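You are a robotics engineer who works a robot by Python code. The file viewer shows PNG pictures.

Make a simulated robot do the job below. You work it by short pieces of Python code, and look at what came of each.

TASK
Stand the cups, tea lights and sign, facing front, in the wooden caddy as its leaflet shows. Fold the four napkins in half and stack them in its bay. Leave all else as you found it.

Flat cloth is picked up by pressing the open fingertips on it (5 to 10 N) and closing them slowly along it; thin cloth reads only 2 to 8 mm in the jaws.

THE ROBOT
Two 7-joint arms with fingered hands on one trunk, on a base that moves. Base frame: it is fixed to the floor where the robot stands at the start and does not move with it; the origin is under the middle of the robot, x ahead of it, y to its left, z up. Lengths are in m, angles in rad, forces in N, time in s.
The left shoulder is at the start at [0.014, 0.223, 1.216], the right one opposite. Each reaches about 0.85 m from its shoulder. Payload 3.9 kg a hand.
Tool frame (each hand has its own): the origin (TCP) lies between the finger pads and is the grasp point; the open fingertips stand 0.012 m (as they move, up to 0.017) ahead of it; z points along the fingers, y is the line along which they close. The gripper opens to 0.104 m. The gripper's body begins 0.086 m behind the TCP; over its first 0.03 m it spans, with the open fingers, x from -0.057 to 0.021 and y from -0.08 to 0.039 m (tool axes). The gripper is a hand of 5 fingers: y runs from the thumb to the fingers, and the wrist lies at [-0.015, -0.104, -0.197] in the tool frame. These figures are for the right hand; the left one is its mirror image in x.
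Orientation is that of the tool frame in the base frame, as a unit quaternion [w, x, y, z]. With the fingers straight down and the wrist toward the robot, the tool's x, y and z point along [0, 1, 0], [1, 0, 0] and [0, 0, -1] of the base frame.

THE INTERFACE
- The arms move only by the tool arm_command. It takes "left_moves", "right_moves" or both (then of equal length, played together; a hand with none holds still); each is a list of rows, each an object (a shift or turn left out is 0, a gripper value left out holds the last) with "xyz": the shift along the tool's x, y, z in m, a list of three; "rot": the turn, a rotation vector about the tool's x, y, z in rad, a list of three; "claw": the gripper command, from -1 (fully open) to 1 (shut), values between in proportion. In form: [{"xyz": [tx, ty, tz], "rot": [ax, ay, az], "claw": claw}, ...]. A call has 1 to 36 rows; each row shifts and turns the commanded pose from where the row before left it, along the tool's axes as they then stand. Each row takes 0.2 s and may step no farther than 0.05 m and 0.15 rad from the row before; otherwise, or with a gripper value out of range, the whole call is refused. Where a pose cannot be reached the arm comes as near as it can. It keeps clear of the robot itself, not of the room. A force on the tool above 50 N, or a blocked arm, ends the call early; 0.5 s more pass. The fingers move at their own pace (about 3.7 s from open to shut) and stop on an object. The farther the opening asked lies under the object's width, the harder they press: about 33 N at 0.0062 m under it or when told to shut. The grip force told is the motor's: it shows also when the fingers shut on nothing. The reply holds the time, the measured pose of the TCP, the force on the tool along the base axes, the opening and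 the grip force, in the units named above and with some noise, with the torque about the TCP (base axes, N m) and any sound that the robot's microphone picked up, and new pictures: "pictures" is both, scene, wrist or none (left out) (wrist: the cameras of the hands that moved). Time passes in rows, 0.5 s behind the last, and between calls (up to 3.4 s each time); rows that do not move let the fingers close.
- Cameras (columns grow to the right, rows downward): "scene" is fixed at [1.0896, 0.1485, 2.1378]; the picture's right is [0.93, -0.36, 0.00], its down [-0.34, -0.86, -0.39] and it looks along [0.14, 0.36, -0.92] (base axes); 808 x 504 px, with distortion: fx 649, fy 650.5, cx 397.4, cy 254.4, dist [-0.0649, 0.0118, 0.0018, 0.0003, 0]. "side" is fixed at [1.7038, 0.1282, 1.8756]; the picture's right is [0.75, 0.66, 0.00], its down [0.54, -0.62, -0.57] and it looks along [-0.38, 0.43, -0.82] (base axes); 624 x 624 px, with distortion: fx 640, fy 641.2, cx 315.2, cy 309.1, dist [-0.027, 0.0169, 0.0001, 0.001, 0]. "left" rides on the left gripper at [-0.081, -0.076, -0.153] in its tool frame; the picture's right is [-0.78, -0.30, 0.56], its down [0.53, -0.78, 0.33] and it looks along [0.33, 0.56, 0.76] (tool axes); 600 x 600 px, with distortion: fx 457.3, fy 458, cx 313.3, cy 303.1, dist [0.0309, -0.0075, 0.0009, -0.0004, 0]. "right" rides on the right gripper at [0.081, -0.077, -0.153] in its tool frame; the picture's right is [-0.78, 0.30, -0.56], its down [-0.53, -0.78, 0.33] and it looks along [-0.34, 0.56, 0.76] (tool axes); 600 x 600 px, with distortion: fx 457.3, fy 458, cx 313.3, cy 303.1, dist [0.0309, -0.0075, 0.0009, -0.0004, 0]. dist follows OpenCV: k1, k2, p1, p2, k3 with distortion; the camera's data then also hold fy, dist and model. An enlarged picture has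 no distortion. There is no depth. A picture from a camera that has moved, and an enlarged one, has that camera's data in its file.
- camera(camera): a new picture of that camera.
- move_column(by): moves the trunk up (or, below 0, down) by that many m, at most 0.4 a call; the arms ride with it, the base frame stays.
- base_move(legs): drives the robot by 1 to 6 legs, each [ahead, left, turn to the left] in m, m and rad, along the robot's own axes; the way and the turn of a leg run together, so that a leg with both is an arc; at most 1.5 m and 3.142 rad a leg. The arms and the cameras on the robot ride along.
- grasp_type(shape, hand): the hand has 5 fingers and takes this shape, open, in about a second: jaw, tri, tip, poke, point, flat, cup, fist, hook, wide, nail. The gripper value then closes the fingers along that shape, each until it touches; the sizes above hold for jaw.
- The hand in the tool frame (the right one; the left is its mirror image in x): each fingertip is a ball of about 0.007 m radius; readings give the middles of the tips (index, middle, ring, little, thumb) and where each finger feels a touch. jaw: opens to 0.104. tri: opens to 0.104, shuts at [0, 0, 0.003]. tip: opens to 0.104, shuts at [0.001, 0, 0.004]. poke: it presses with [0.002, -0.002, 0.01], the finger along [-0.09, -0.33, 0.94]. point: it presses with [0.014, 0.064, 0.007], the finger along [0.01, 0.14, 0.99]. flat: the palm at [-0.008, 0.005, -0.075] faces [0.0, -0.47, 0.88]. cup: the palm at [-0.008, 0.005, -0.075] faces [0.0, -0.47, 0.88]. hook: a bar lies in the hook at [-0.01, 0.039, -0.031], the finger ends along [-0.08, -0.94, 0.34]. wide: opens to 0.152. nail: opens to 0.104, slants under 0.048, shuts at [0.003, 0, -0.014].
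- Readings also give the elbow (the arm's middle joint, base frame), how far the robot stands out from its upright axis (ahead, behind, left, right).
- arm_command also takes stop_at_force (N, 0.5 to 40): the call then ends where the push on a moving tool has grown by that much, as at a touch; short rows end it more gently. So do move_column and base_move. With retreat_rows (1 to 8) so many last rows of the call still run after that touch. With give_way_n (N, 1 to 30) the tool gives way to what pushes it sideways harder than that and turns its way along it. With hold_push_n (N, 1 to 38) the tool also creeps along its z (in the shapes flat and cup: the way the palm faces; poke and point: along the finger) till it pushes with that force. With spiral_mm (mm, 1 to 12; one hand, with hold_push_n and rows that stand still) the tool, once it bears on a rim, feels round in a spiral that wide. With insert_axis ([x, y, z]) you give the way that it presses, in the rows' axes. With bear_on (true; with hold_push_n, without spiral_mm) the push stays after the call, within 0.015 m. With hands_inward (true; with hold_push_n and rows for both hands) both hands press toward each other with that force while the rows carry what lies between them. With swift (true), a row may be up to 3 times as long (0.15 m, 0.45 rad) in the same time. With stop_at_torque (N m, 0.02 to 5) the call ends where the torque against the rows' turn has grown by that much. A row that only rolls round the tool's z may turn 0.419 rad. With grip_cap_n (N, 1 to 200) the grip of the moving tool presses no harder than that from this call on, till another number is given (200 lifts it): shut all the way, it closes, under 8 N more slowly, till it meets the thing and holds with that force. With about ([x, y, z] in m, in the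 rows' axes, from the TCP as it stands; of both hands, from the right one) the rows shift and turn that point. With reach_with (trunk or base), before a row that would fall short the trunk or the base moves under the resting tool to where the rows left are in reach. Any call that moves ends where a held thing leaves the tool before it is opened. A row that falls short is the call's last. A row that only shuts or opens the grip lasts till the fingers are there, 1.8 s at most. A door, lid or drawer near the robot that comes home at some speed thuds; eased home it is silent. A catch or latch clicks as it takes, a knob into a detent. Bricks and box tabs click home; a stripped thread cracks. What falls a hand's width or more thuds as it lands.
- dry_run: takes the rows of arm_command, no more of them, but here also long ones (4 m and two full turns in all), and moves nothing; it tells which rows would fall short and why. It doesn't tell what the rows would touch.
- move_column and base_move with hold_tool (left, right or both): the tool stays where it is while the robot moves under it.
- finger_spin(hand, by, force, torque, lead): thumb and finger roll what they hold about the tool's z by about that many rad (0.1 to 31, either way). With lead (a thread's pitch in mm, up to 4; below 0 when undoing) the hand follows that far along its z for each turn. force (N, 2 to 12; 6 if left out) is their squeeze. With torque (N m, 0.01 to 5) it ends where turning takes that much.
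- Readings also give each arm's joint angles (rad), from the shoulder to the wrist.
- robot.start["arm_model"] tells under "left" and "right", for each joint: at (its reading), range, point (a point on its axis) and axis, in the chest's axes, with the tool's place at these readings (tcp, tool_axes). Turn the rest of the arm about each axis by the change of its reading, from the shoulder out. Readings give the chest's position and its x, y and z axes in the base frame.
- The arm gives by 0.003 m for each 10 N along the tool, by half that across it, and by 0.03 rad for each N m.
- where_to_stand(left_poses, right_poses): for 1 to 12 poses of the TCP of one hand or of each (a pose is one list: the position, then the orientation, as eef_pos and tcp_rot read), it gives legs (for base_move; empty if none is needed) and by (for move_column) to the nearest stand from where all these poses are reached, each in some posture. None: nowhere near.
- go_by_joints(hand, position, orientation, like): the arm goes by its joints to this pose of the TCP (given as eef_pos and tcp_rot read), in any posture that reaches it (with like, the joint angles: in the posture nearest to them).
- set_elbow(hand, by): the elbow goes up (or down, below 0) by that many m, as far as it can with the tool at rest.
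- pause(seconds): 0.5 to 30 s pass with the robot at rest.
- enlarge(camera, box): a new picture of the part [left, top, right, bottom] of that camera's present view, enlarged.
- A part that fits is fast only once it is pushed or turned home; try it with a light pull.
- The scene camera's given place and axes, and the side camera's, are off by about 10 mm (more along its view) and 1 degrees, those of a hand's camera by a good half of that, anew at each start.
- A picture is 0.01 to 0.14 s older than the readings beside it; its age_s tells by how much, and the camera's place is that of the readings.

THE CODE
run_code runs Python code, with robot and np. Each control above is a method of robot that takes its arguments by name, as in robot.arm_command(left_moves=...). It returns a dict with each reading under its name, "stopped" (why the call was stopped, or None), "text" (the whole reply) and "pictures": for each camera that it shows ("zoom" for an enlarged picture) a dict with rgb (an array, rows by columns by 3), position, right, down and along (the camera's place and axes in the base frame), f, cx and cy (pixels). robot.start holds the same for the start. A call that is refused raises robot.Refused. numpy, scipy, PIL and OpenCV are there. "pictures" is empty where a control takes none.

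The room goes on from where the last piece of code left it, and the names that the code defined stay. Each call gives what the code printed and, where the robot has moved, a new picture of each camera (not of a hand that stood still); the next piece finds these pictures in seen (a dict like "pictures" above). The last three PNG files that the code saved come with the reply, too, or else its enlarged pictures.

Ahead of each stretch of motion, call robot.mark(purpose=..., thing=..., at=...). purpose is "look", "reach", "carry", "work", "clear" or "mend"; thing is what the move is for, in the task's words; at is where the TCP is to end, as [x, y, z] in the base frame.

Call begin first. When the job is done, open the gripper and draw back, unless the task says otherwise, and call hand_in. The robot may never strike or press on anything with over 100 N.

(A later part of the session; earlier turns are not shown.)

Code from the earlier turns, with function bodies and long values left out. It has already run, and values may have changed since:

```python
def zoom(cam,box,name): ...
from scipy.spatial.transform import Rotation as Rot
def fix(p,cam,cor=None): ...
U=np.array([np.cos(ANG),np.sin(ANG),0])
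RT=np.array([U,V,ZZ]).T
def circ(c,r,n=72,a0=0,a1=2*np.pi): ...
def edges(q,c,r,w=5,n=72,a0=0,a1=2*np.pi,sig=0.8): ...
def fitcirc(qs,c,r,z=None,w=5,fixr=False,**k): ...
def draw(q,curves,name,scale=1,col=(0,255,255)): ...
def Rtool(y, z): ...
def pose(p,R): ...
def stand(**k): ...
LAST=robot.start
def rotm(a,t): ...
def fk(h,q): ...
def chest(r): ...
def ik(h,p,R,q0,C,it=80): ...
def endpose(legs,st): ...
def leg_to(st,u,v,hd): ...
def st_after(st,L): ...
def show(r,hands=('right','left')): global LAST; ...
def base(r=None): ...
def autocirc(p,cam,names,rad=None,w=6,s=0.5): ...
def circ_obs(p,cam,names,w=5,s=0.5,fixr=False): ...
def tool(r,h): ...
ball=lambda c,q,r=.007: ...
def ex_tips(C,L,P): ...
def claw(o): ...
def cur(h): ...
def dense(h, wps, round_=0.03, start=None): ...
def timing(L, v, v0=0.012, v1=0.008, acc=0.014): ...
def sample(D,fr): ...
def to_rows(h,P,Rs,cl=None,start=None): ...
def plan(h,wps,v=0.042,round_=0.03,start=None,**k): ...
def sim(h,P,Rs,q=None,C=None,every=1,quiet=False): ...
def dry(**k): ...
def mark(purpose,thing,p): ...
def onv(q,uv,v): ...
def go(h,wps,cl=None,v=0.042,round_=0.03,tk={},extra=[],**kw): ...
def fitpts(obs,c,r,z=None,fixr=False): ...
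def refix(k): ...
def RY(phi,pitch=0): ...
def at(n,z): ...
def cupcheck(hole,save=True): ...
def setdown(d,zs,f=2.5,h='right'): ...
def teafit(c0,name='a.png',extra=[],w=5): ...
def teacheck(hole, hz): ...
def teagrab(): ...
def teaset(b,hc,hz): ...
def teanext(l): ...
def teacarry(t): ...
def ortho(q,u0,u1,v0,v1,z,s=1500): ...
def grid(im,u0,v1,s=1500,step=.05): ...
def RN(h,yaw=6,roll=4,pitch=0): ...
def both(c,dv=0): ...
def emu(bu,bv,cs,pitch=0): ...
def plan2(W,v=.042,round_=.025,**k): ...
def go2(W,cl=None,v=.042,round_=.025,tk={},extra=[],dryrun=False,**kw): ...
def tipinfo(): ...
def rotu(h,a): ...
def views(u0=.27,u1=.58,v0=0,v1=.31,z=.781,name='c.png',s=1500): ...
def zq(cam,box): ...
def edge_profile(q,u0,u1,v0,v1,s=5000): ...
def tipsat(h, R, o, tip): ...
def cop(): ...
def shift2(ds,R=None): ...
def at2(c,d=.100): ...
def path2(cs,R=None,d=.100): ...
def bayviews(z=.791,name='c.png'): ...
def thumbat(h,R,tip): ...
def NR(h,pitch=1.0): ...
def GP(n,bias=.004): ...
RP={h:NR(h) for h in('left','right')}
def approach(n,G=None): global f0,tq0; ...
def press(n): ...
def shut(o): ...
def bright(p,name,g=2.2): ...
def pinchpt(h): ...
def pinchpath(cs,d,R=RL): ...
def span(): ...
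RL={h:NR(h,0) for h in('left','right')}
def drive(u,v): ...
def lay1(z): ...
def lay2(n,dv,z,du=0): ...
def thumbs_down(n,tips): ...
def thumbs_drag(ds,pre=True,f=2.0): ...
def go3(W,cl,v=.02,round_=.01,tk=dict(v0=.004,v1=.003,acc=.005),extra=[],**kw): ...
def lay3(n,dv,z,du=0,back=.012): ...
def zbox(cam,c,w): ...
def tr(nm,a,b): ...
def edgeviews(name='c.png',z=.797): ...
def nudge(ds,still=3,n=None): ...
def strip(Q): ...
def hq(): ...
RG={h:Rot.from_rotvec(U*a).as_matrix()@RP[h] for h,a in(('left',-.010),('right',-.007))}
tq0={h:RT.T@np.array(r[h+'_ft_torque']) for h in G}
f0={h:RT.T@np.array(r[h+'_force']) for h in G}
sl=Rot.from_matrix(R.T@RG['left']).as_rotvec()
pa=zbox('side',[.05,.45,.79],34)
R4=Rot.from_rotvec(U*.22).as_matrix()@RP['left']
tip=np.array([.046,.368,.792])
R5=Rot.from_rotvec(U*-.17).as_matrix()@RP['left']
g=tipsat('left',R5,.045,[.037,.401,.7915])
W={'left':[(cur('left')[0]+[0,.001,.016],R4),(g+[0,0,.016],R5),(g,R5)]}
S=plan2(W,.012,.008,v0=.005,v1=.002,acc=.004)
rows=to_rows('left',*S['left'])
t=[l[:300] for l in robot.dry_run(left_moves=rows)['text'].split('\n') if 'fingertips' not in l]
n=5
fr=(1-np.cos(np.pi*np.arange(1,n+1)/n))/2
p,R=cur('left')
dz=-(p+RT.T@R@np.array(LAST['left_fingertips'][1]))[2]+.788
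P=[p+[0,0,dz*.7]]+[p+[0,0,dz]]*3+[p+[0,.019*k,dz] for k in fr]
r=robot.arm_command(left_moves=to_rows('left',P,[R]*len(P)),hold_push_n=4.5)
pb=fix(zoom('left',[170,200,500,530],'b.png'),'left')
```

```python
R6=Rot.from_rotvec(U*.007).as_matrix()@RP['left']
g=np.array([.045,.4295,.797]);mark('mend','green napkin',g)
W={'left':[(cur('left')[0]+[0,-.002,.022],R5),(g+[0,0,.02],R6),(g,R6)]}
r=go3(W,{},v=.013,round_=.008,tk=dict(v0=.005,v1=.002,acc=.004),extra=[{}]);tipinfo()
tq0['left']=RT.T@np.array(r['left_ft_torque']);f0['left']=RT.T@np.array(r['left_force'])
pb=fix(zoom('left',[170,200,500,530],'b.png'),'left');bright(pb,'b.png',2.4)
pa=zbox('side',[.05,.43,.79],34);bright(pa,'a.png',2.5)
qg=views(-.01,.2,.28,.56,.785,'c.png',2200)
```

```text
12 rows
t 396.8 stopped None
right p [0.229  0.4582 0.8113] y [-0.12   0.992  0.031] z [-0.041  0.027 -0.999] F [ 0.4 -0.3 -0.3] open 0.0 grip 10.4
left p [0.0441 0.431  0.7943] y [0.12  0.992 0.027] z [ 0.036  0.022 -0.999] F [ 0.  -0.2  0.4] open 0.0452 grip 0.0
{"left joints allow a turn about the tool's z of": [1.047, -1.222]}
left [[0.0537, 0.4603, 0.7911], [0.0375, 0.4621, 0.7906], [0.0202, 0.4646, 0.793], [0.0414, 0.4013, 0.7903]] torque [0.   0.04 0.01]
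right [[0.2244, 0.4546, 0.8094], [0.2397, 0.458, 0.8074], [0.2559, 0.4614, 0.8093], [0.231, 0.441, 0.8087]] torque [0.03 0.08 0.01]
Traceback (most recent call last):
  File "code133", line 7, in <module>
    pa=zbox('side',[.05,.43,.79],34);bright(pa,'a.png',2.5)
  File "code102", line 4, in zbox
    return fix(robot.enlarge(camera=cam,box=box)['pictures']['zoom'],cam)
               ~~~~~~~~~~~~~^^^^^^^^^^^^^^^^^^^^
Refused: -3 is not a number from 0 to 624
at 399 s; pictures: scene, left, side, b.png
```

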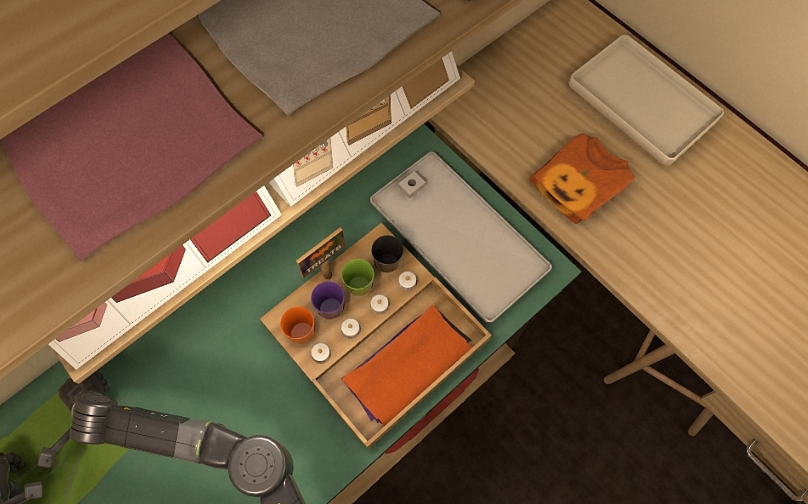

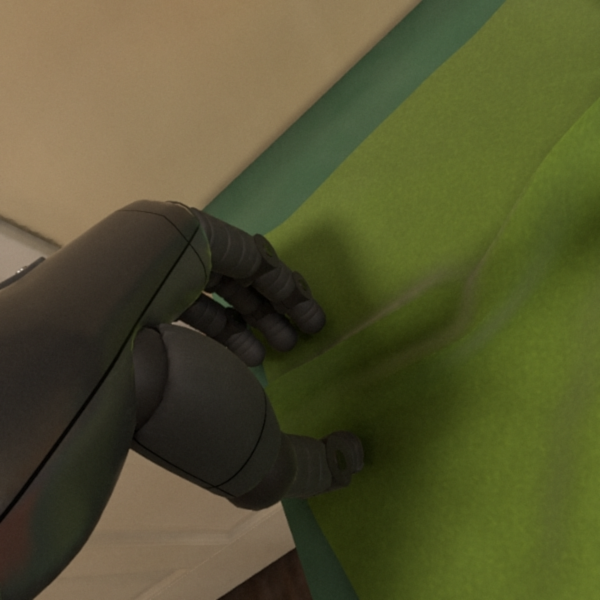

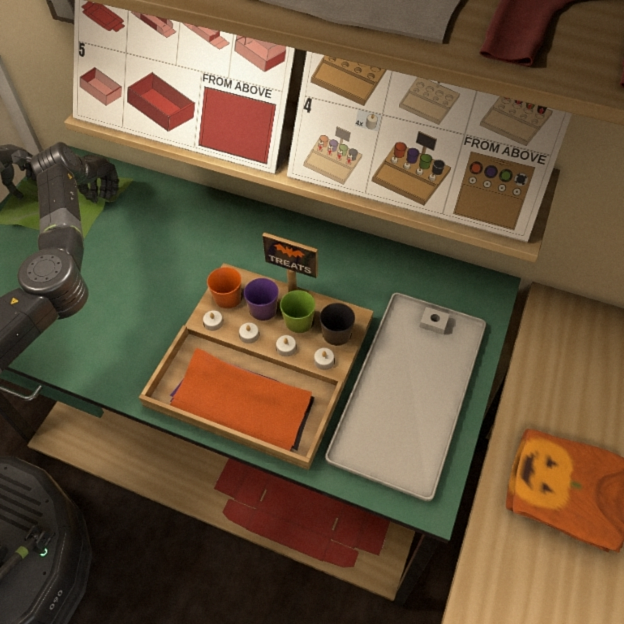

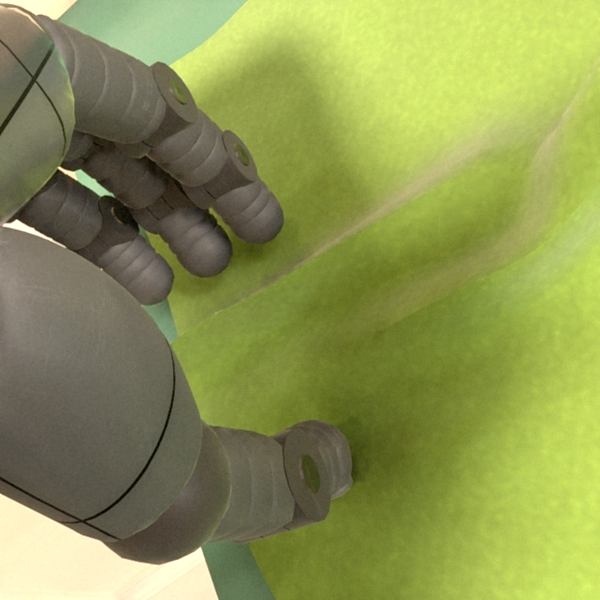

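```python
mark('work','green napkin',cur('left')[0]+[0,.023,-.002])
r=robot.arm_command(left_moves=[dict(xyz=[0,0,.002]),dict(xyz=[0,0,.0007]),{},{},{}],hold_push_n=5,grip_cap_n=8);show(r);tipinfo();o=cop()
```

```text
t 400.1 stopped None
right p [0.229  0.4579 0.8109] y [-0.12   0.992  0.031] z [-0.041  0.027 -0.999] F [ 0.4 -0.1 -0.1] open 0.0 grip 9.7
left p [0.0446 0.4309 0.7931] y [0.12  0.993 0.022] z [ 0.037  0.018 -0.999] F [ 0.6 -1.1  4.7] open 0.0448 grip 0.1
{'left_mean force': [0.53, -0.57, 6.52], 'right_mean force': [0.46, 0.02, -0.22], "left joints allow a turn about the tool's z of": [1.047, -1.222]}
left [[0.0542, 0.4603, 0.7898], [0.038, 0.462, 0.7892], [0.0207, 0.4646, 0.7916], [0.0419, 0.4012, 0.7893]] torque [-0.15  0.04  0.03]
right [[0.2244, 0.4544, 0.809], [0.2398, 0.4577, 0.807], [0.2559, 0.4612, 0.8089], [0.231, 0.4408, 0.8083]] torque [0.   0.06 0.01]
left Fz 4.3 cop -0.0346
right Fz 0.1 cop -0.0381
at 400 s; pictures: scene, side
```

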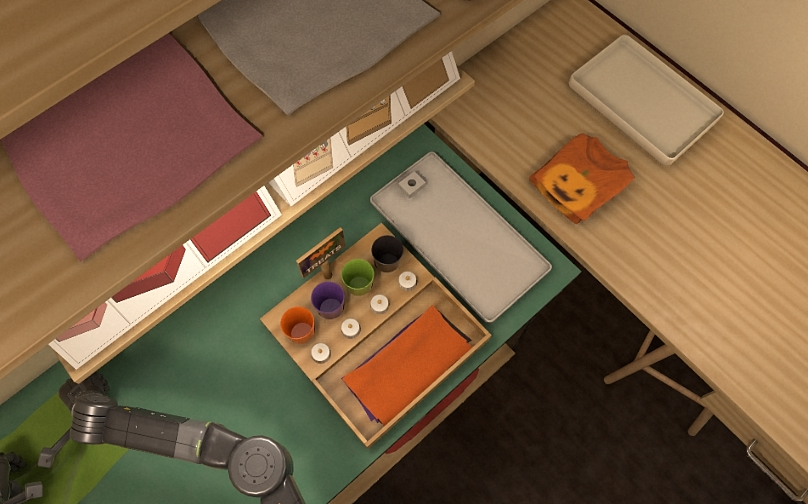

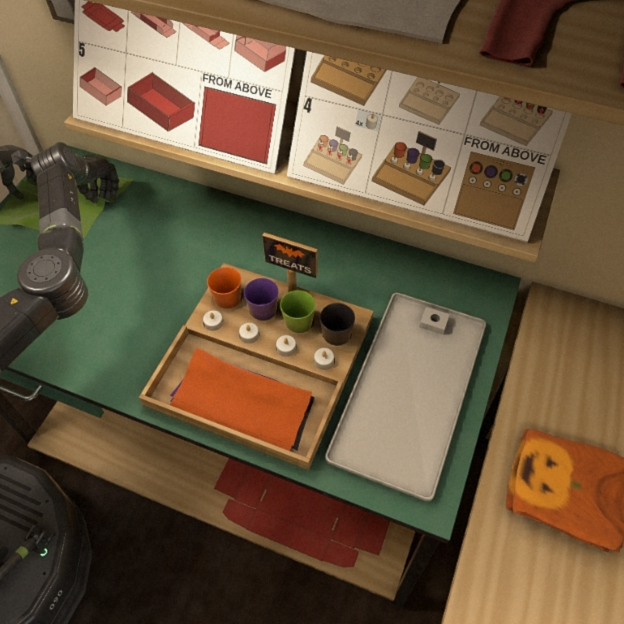

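```python
rl=[dict(xyz=[0,.0025,.00012]) for i in range(10)]+[{} for i in range(4)]
rl[0]['claw']=1;rl[0]['rot']=rotu('left',-.003)
r=robot.arm_command(left_moves=rl,hold_push_n=5,grip_cap_n=8);show(r);tipinfo()
pb=fix(zoom('left',[200,270,440,510],'b.png'),'left');bright(pb,'b.png',2.4)
pa=zbox('side',[.05,.45,.79],28);bright(pa,'a.png',2.5)
qg=views(-.01,.31,.28,.58,.785,'c.png',1500)
```

```text
t 403.9 stopped None
right p [0.229  0.4576 0.8116] y [-0.12   0.992  0.031] z [-0.041  0.027 -0.999] F [0.5 0.  0. ] open 0.0 grip 10.3
left p [0.0472 0.4556 0.7924] y [0.12  0.992 0.025] z [ 0.036  0.02  -0.999] F [-1.1 -3.2  6.3] open 0.0 grip 8.0
{'left_mean force': [0.11, -2.48, 4.35], 'right_mean force': [0.49, 0.0, -0.09], "left joints allow a turn about the tool's z of": [0.873, -1.047]}
left [[0.0532, 0.4533, 0.7908], [0.036, 0.4541, 0.789], [0.019, 0.4588, 0.7921], [0.0449, 0.4392, 0.7886]] torque [-0.17  0.04 -0.02]
right [[0.2244, 0.4541, 0.8097], [0.2398, 0.4574, 0.8077], [0.2559, 0.4608, 0.8096], [0.231, 0.4405, 0.809]] torque [-0.01  0.08  0.02]
at 404 s; pictures: scene, left, side, b.png, a.png, c.png
```

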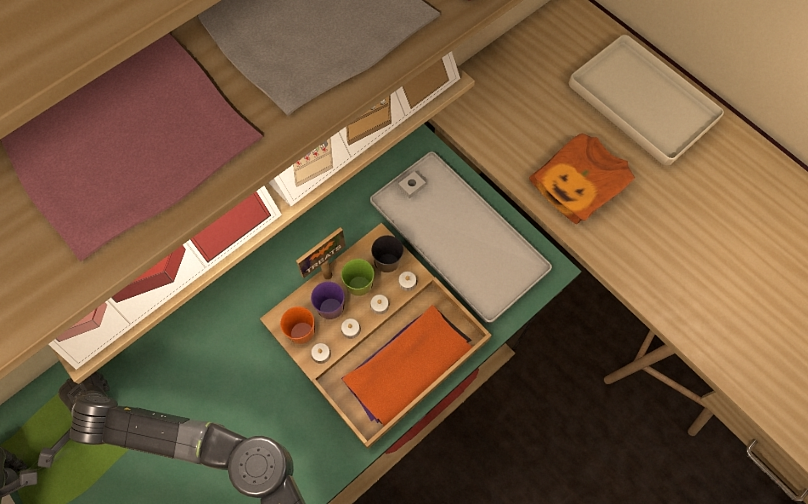

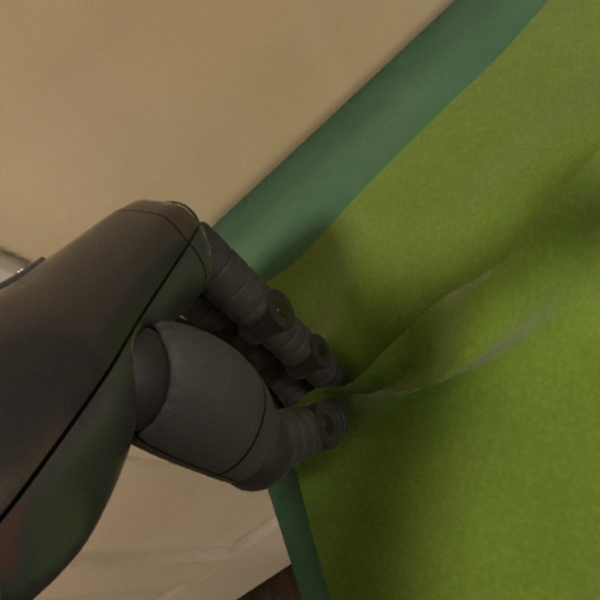

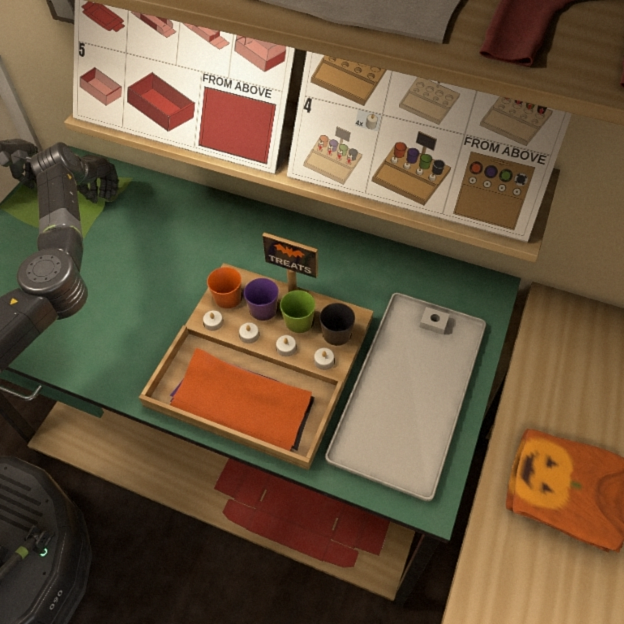

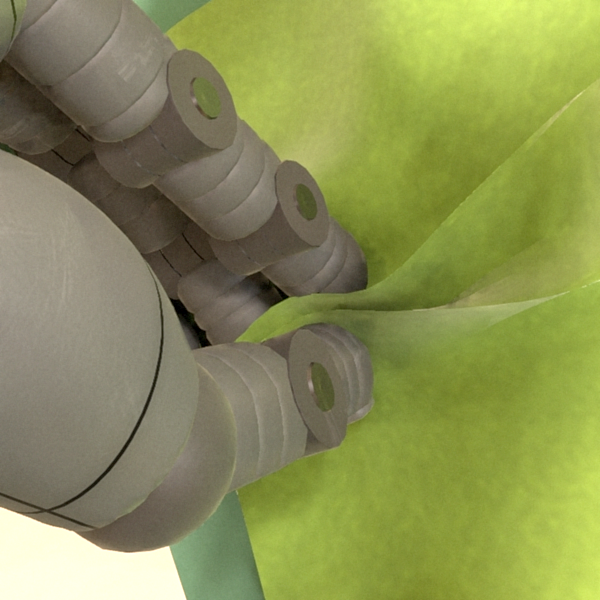

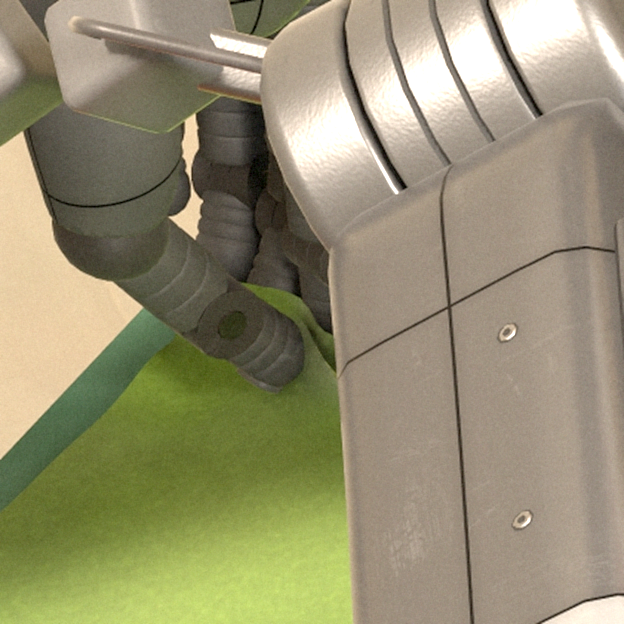

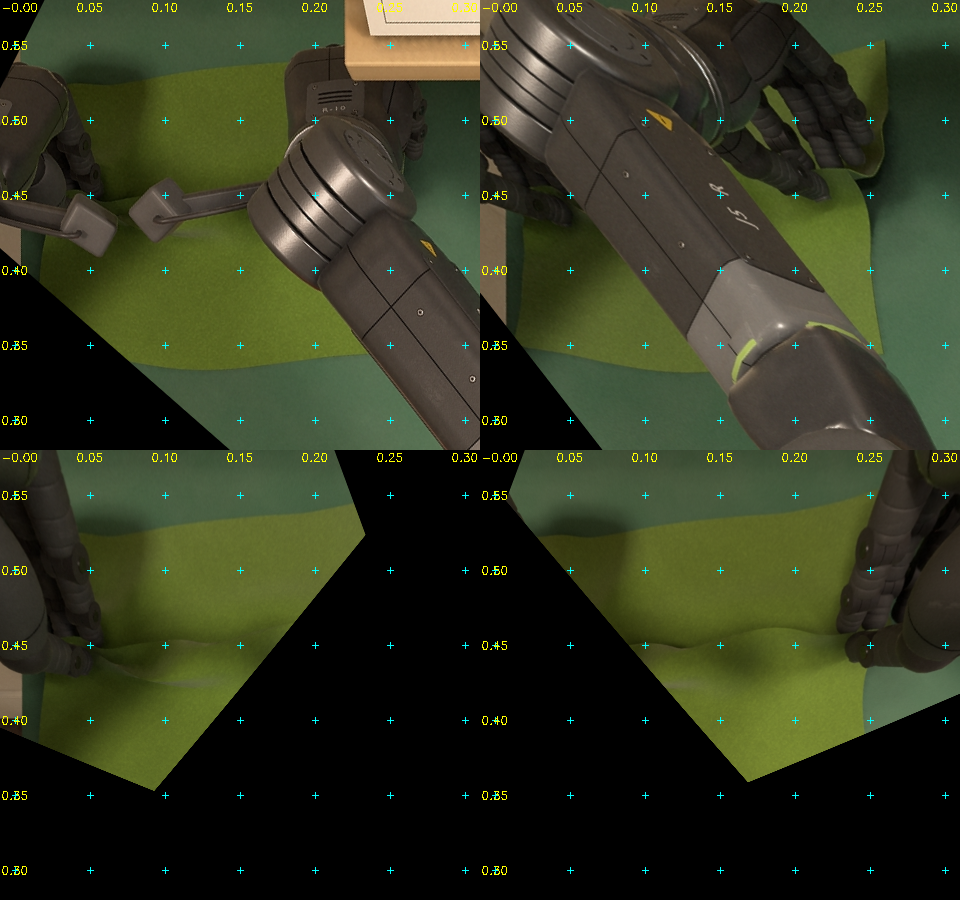

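```python
c0,dd=span();print(c0,dd)
mark('carry','green napkin',[.23,.44,.842])
W={'left':[(cur('left')[0]+[0,-.002,.022],RL['left']),(np.array([.0455,.437,.842]),RL['left'])],
   'right':[(cur('right')[0]+[0,-.002,.006],RL['right']),(np.array([.231,.439,.842]),RL['right'])]}
r=go3(W,{},v=.012,tk=dict(v0=.002,v1=.006,acc=.003),grip_cap_n=10);tipinfo()
qg=views(-.01,.31,.28,.58,.785,'c.png',1500)
```

```text
[0.1384 0.4468 0.7995] 0.08984934290002482
8 rows
t 405.9 stopped None
right p [0.2307 0.4398 0.8415] y [-0.12   0.993  0.003] z [-0.04  -0.002 -0.999] F [ 0.2 -0.1 -0.1] open 0.0 grip 10.1
left p [0.0447 0.4373 0.8391] y [ 0.12   0.993 -0.003] z [ 0.041 -0.008 -0.999] F [ 0.1 -0.1 -0.3] open 0.0008 grip 9.8
{"left joints allow a turn about the tool's z of": [0.873, -1.047], "right joints allow a turn about the tool's z of": [1.047, -0.873]}
left [[0.0513, 0.4335, 0.8378], [0.0336, 0.4361, 0.8358], [0.0165, 0.4405, 0.8385], [0.044, 0.4222, 0.8364]] torque [0.04 0.01 0.  ]
right [[0.2261, 0.4362, 0.8397], [0.2414, 0.4395, 0.8377], [0.2576, 0.4429, 0.8394], [0.2327, 0.4226, 0.8393]] torque [0.01 0.04 0.  ]
at 406 s; pictures: scene, right, left, side, c.png
```

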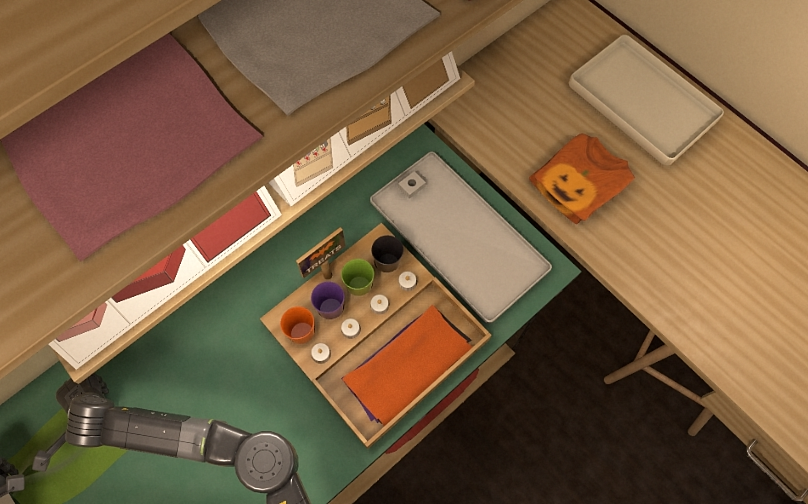

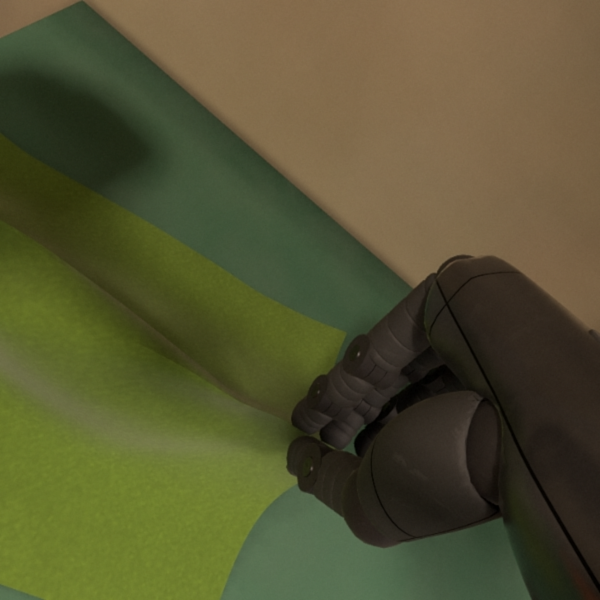

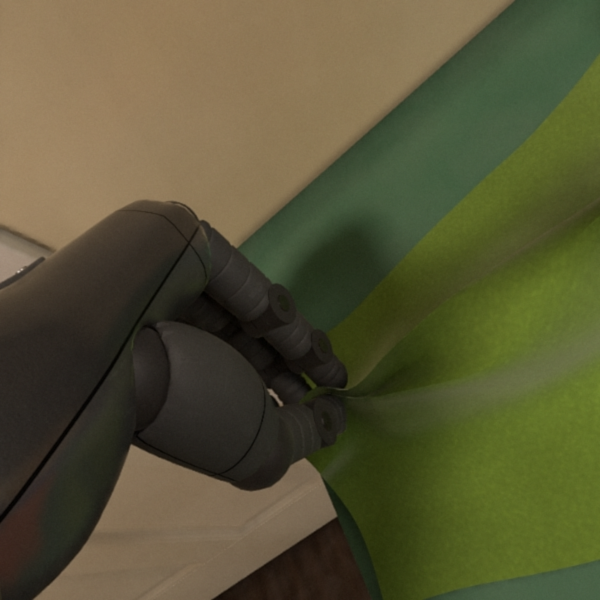

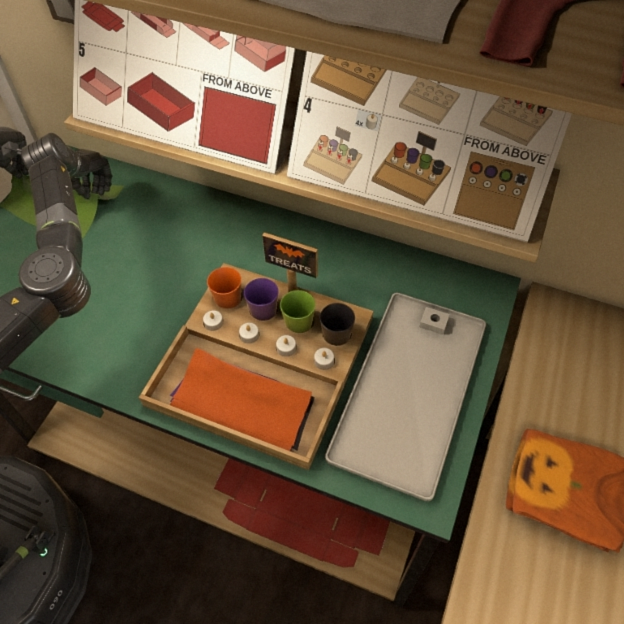

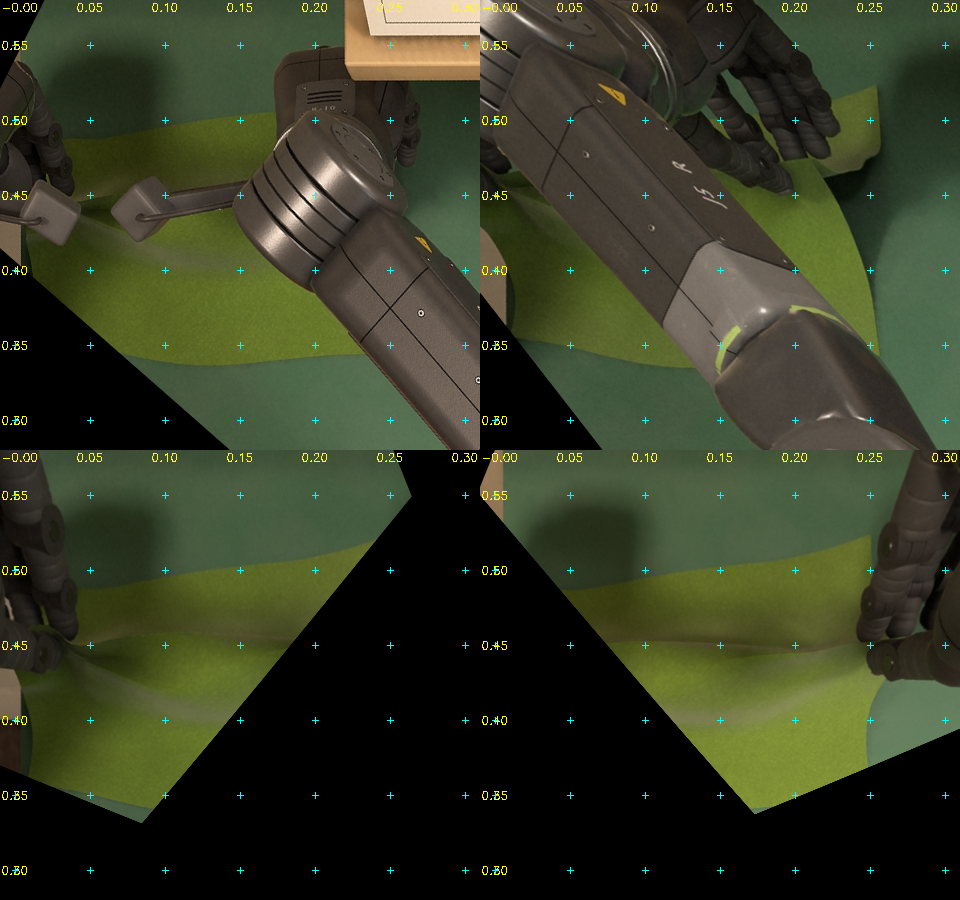

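```python
dd=.094;uc=.141
mark('carry','green napkin',[uc+dd,.15,.945])
W=pinchpath([[uc,.40,.872],[uc,.34,.922],[uc,.25,.945],[uc,.15,.945]],dd)
r=go3(W,{},v=.028,round_=.025,tk=dict(v0=.005,v1=.006,acc=.005));tipinfo()
bright(robot.camera(camera='left')['pictures']['left'],'a.png',1.9)
bright(robot.camera(camera='right')['pictures']['right'],'b.png',1.9)
```

```text
16 rows
t 409.6 stopped None
right p [0.2374 0.1608 0.9453] y [-0.127  0.992 -0.004] z [-0.045 -0.009 -0.999] F [-0.6  0.  -0.1] open 0.0 grip 9.8
left p [0.0451 0.1593 0.9448] y [0.116 0.993 0.   ] z [ 0.05  -0.005 -0.999] F [ 1.1 -0.2  0.1] open 0.0008 grip 9.8
{"left joints allow a turn about the tool's z of": [3.84, -2.443], "right joints allow a turn about the tool's z of": [2.443, -3.84]}
left [[0.0516, 0.1555, 0.9435], [0.034, 0.1579, 0.9414], [0.0168, 0.1623, 0.944], [0.0444, 0.1441, 0.942]] torque [0.03 0.03 0.03]
right [[0.2328, 0.1572, 0.9435], [0.2481, 0.1606, 0.9414], [0.2643, 0.1642, 0.943], [0.238, 0.1445, 0.9434]] torque [-0.02  0.05  0.  ]
at 410 s; pictures: scene, right, left, side, a.png, b.png
```

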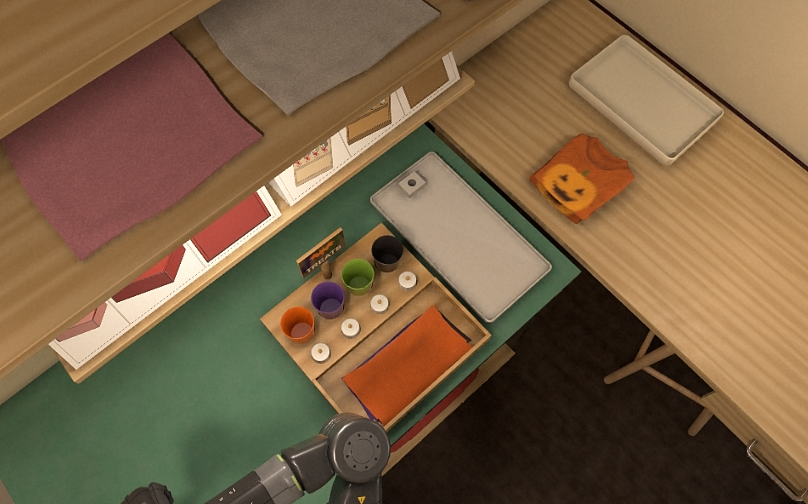

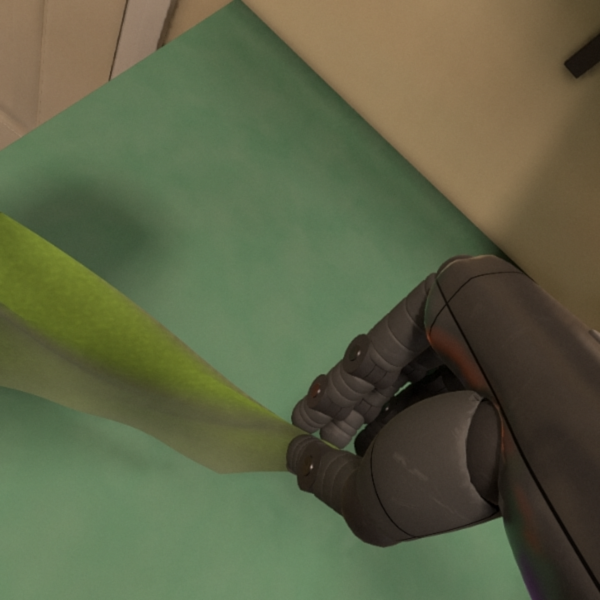

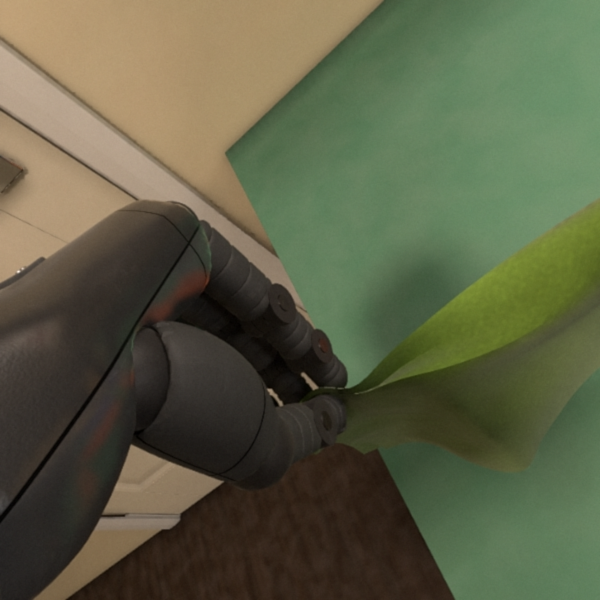

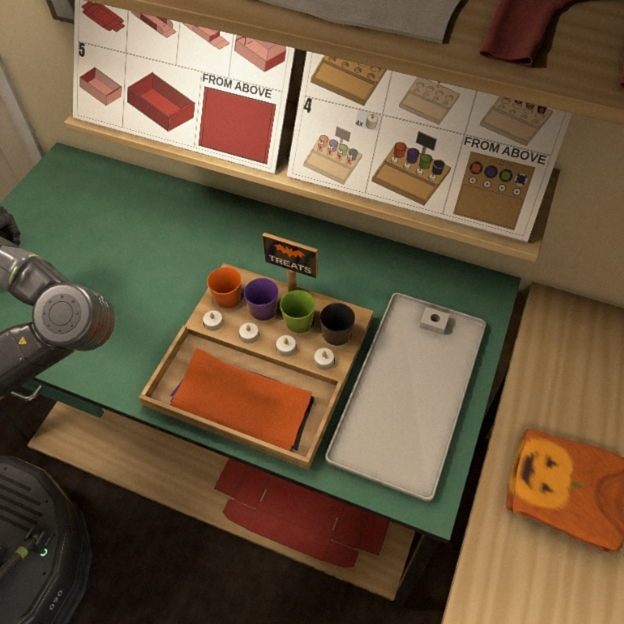

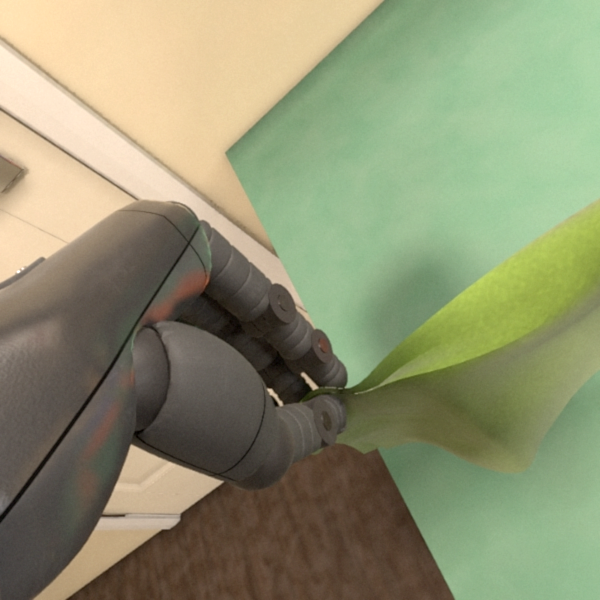

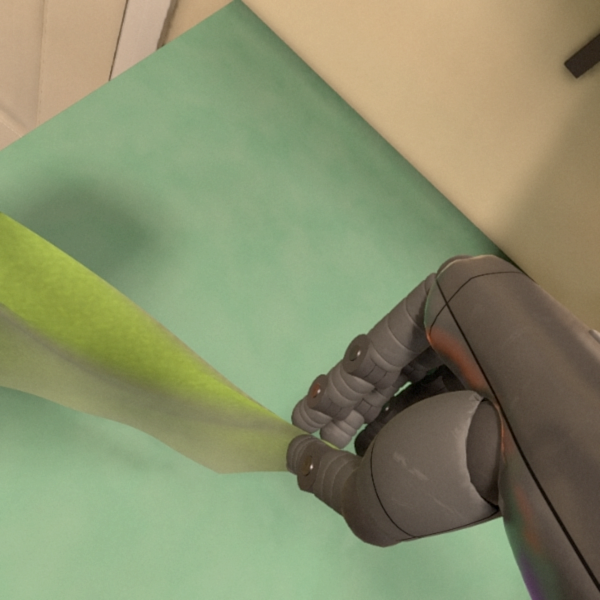

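```python
mark('carry','green napkin',[.769+dd,-.022,.945])
drive(.769,-.474);tipinfo();print(span())
p3=zoom('side',[90,320,350,580],'a.png');bright(p3,'a.png',1.9)
p3=zoom('scene',[350,290,540,470],'b.png');bright(p3,'b.png',1.9)
```

```text
t 414.1 stopped None
right p [ 0.8633 -0.0154  0.945 ] y [-0.131  0.991 -0.003] z [-0.045 -0.009 -0.999] F [-0.6 -0.2 -0.1] open 0.0 grip 9.6
left p [ 0.6711 -0.0168  0.9443] y [ 0.114  0.993 -0.002] z [ 0.05  -0.007 -0.999] F [0.7 0.1 0.6] open 0.0008 grip 9.9
base [ 0.7665 -0.4738] 89.94813776179907 chest [ 0.7657 -0.4339  1.0035] [[0.004, 0.969, -0.248], [-1.0, 0.004, -0.001], [-0.0, 0.248, 0.969]] [0.51, 0.44, 0.5, 0.49] [-0.127, 0.265]
left [[0.6777, -0.0206, 0.9431], [0.6601, -0.0182, 0.941], [0.6429, -0.0139, 0.9435], [0.6705, -0.032, 0.9416]] torque [-0.03  0.    0.  ]
right [[0.8586, -0.0182, 0.9435], [0.8741, -0.0156, 0.9411], [0.8902, -0.012, 0.9427], [0.8643, -0.0308, 0.9432]] torque [ 0.02  0.06 -0.01]
(array([ 0.7678, -0.0254,  0.9428]), np.float64(0.09364752419774461))
at 415 s; pictures: scene, right, left, side, a.png, b.png
```

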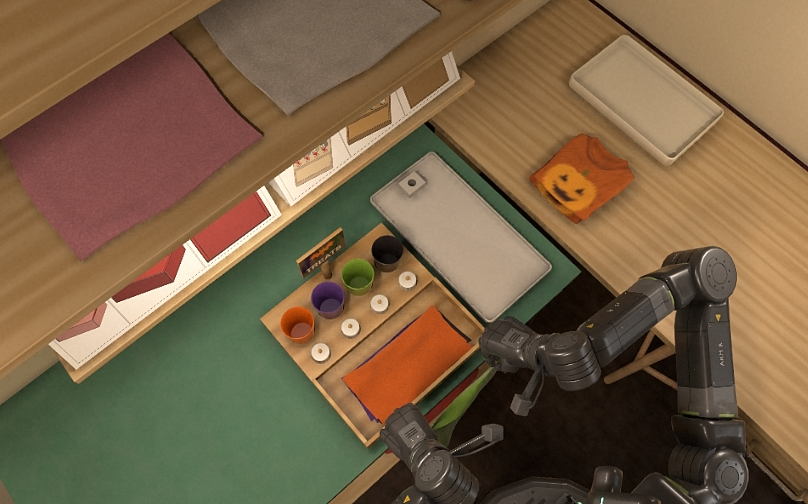

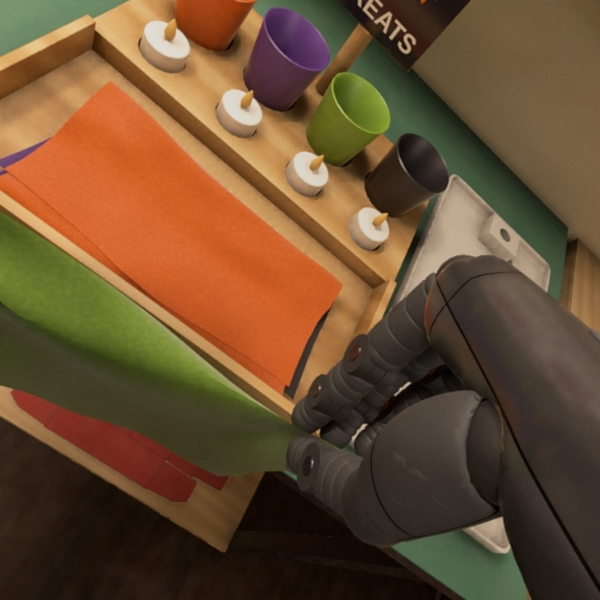

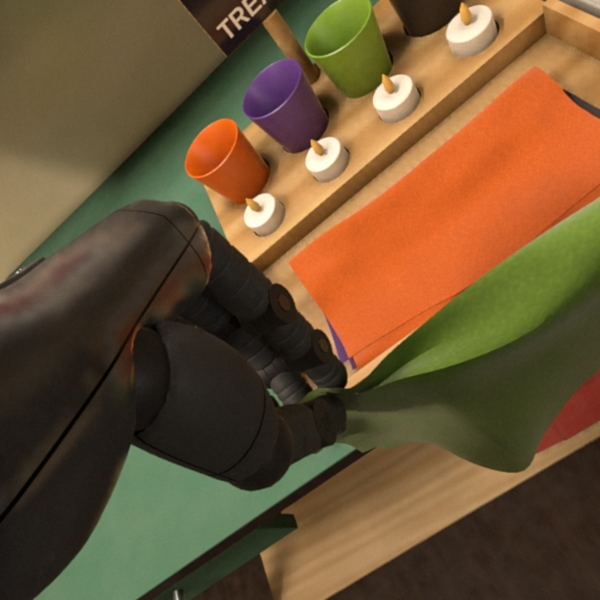

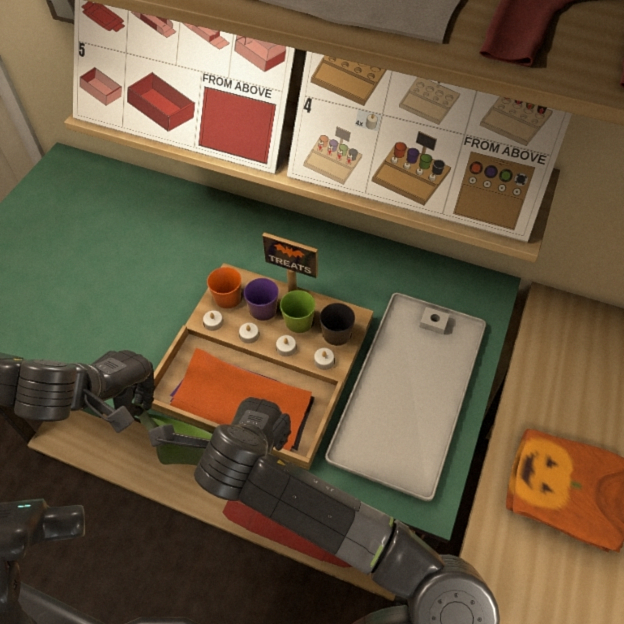

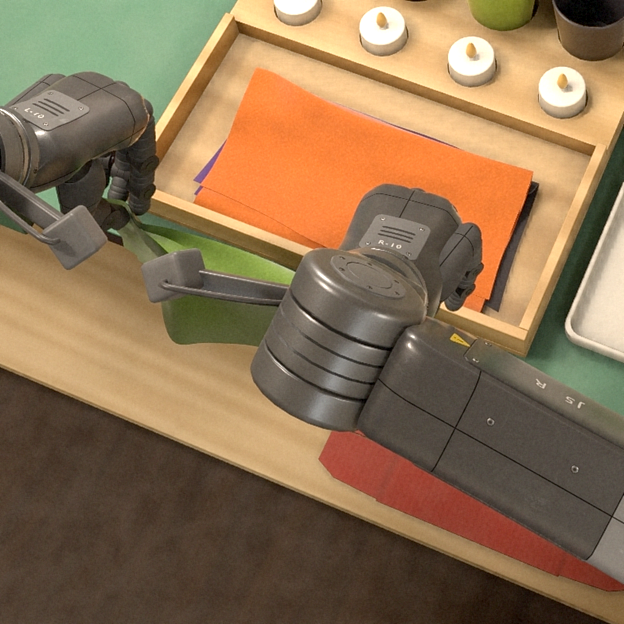

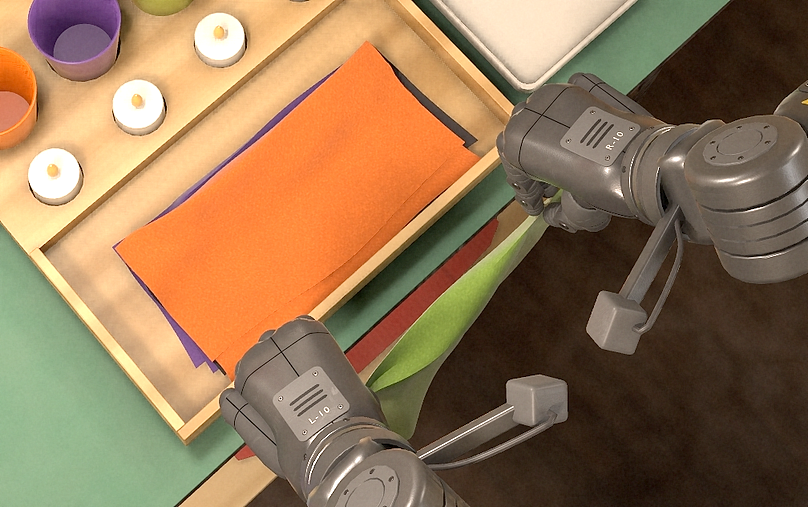

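```python
dd=.093
mark('carry','green napkin',[.771+dd,.135,.842])
W=pinchpath([[.769,-.024,.89],[.770,.02,.867],[.771,.08,.855],[.771,.128,.843]],dd)
r=go3(W,{},v=.02,round_=.02,tk=dict(v0=.006,v1=.005,acc=.005));tipinfo()
Q=edgeviews(z=.805)
p3=zoom('side',[120,300,350,530],'a.png');bright(p3,'a.png',1.7)
```

```text
14 rows
t 418.3 stopped None
right p [0.8669 0.1373 0.8436] y [-0.12   0.993  0.002] z [-0.053 -0.004 -0.999] F [ 0.  -0.2  0.1] open 0.0 grip 9.7
left p [0.6763 0.1376 0.8434] y [ 0.126  0.992 -0.001] z [ 0.048 -0.007 -0.999] F [ 0.2 -0.2  0.3] open 0.0008 grip 10.5
{"left joints allow a turn about the tool's z of": [2.269, -2.269], "right joints allow a turn about the tool's z of": [2.269, -2.269]}
left [[0.6828, 0.1337, 0.8421], [0.6652, 0.1363, 0.8401], [0.6481, 0.1408, 0.8426], [0.6755, 0.1224, 0.8407]] torque [-0.01 -0.02 -0.01]
right [[0.8621, 0.1346, 0.8422], [0.8777, 0.137, 0.8396], [0.8939, 0.1405, 0.8412], [0.8688, 0.121, 0.8416]] torque [0.01 0.05 0.  ]
at 422 s; pictures: scene, right, left, side, c.png, a.png
```

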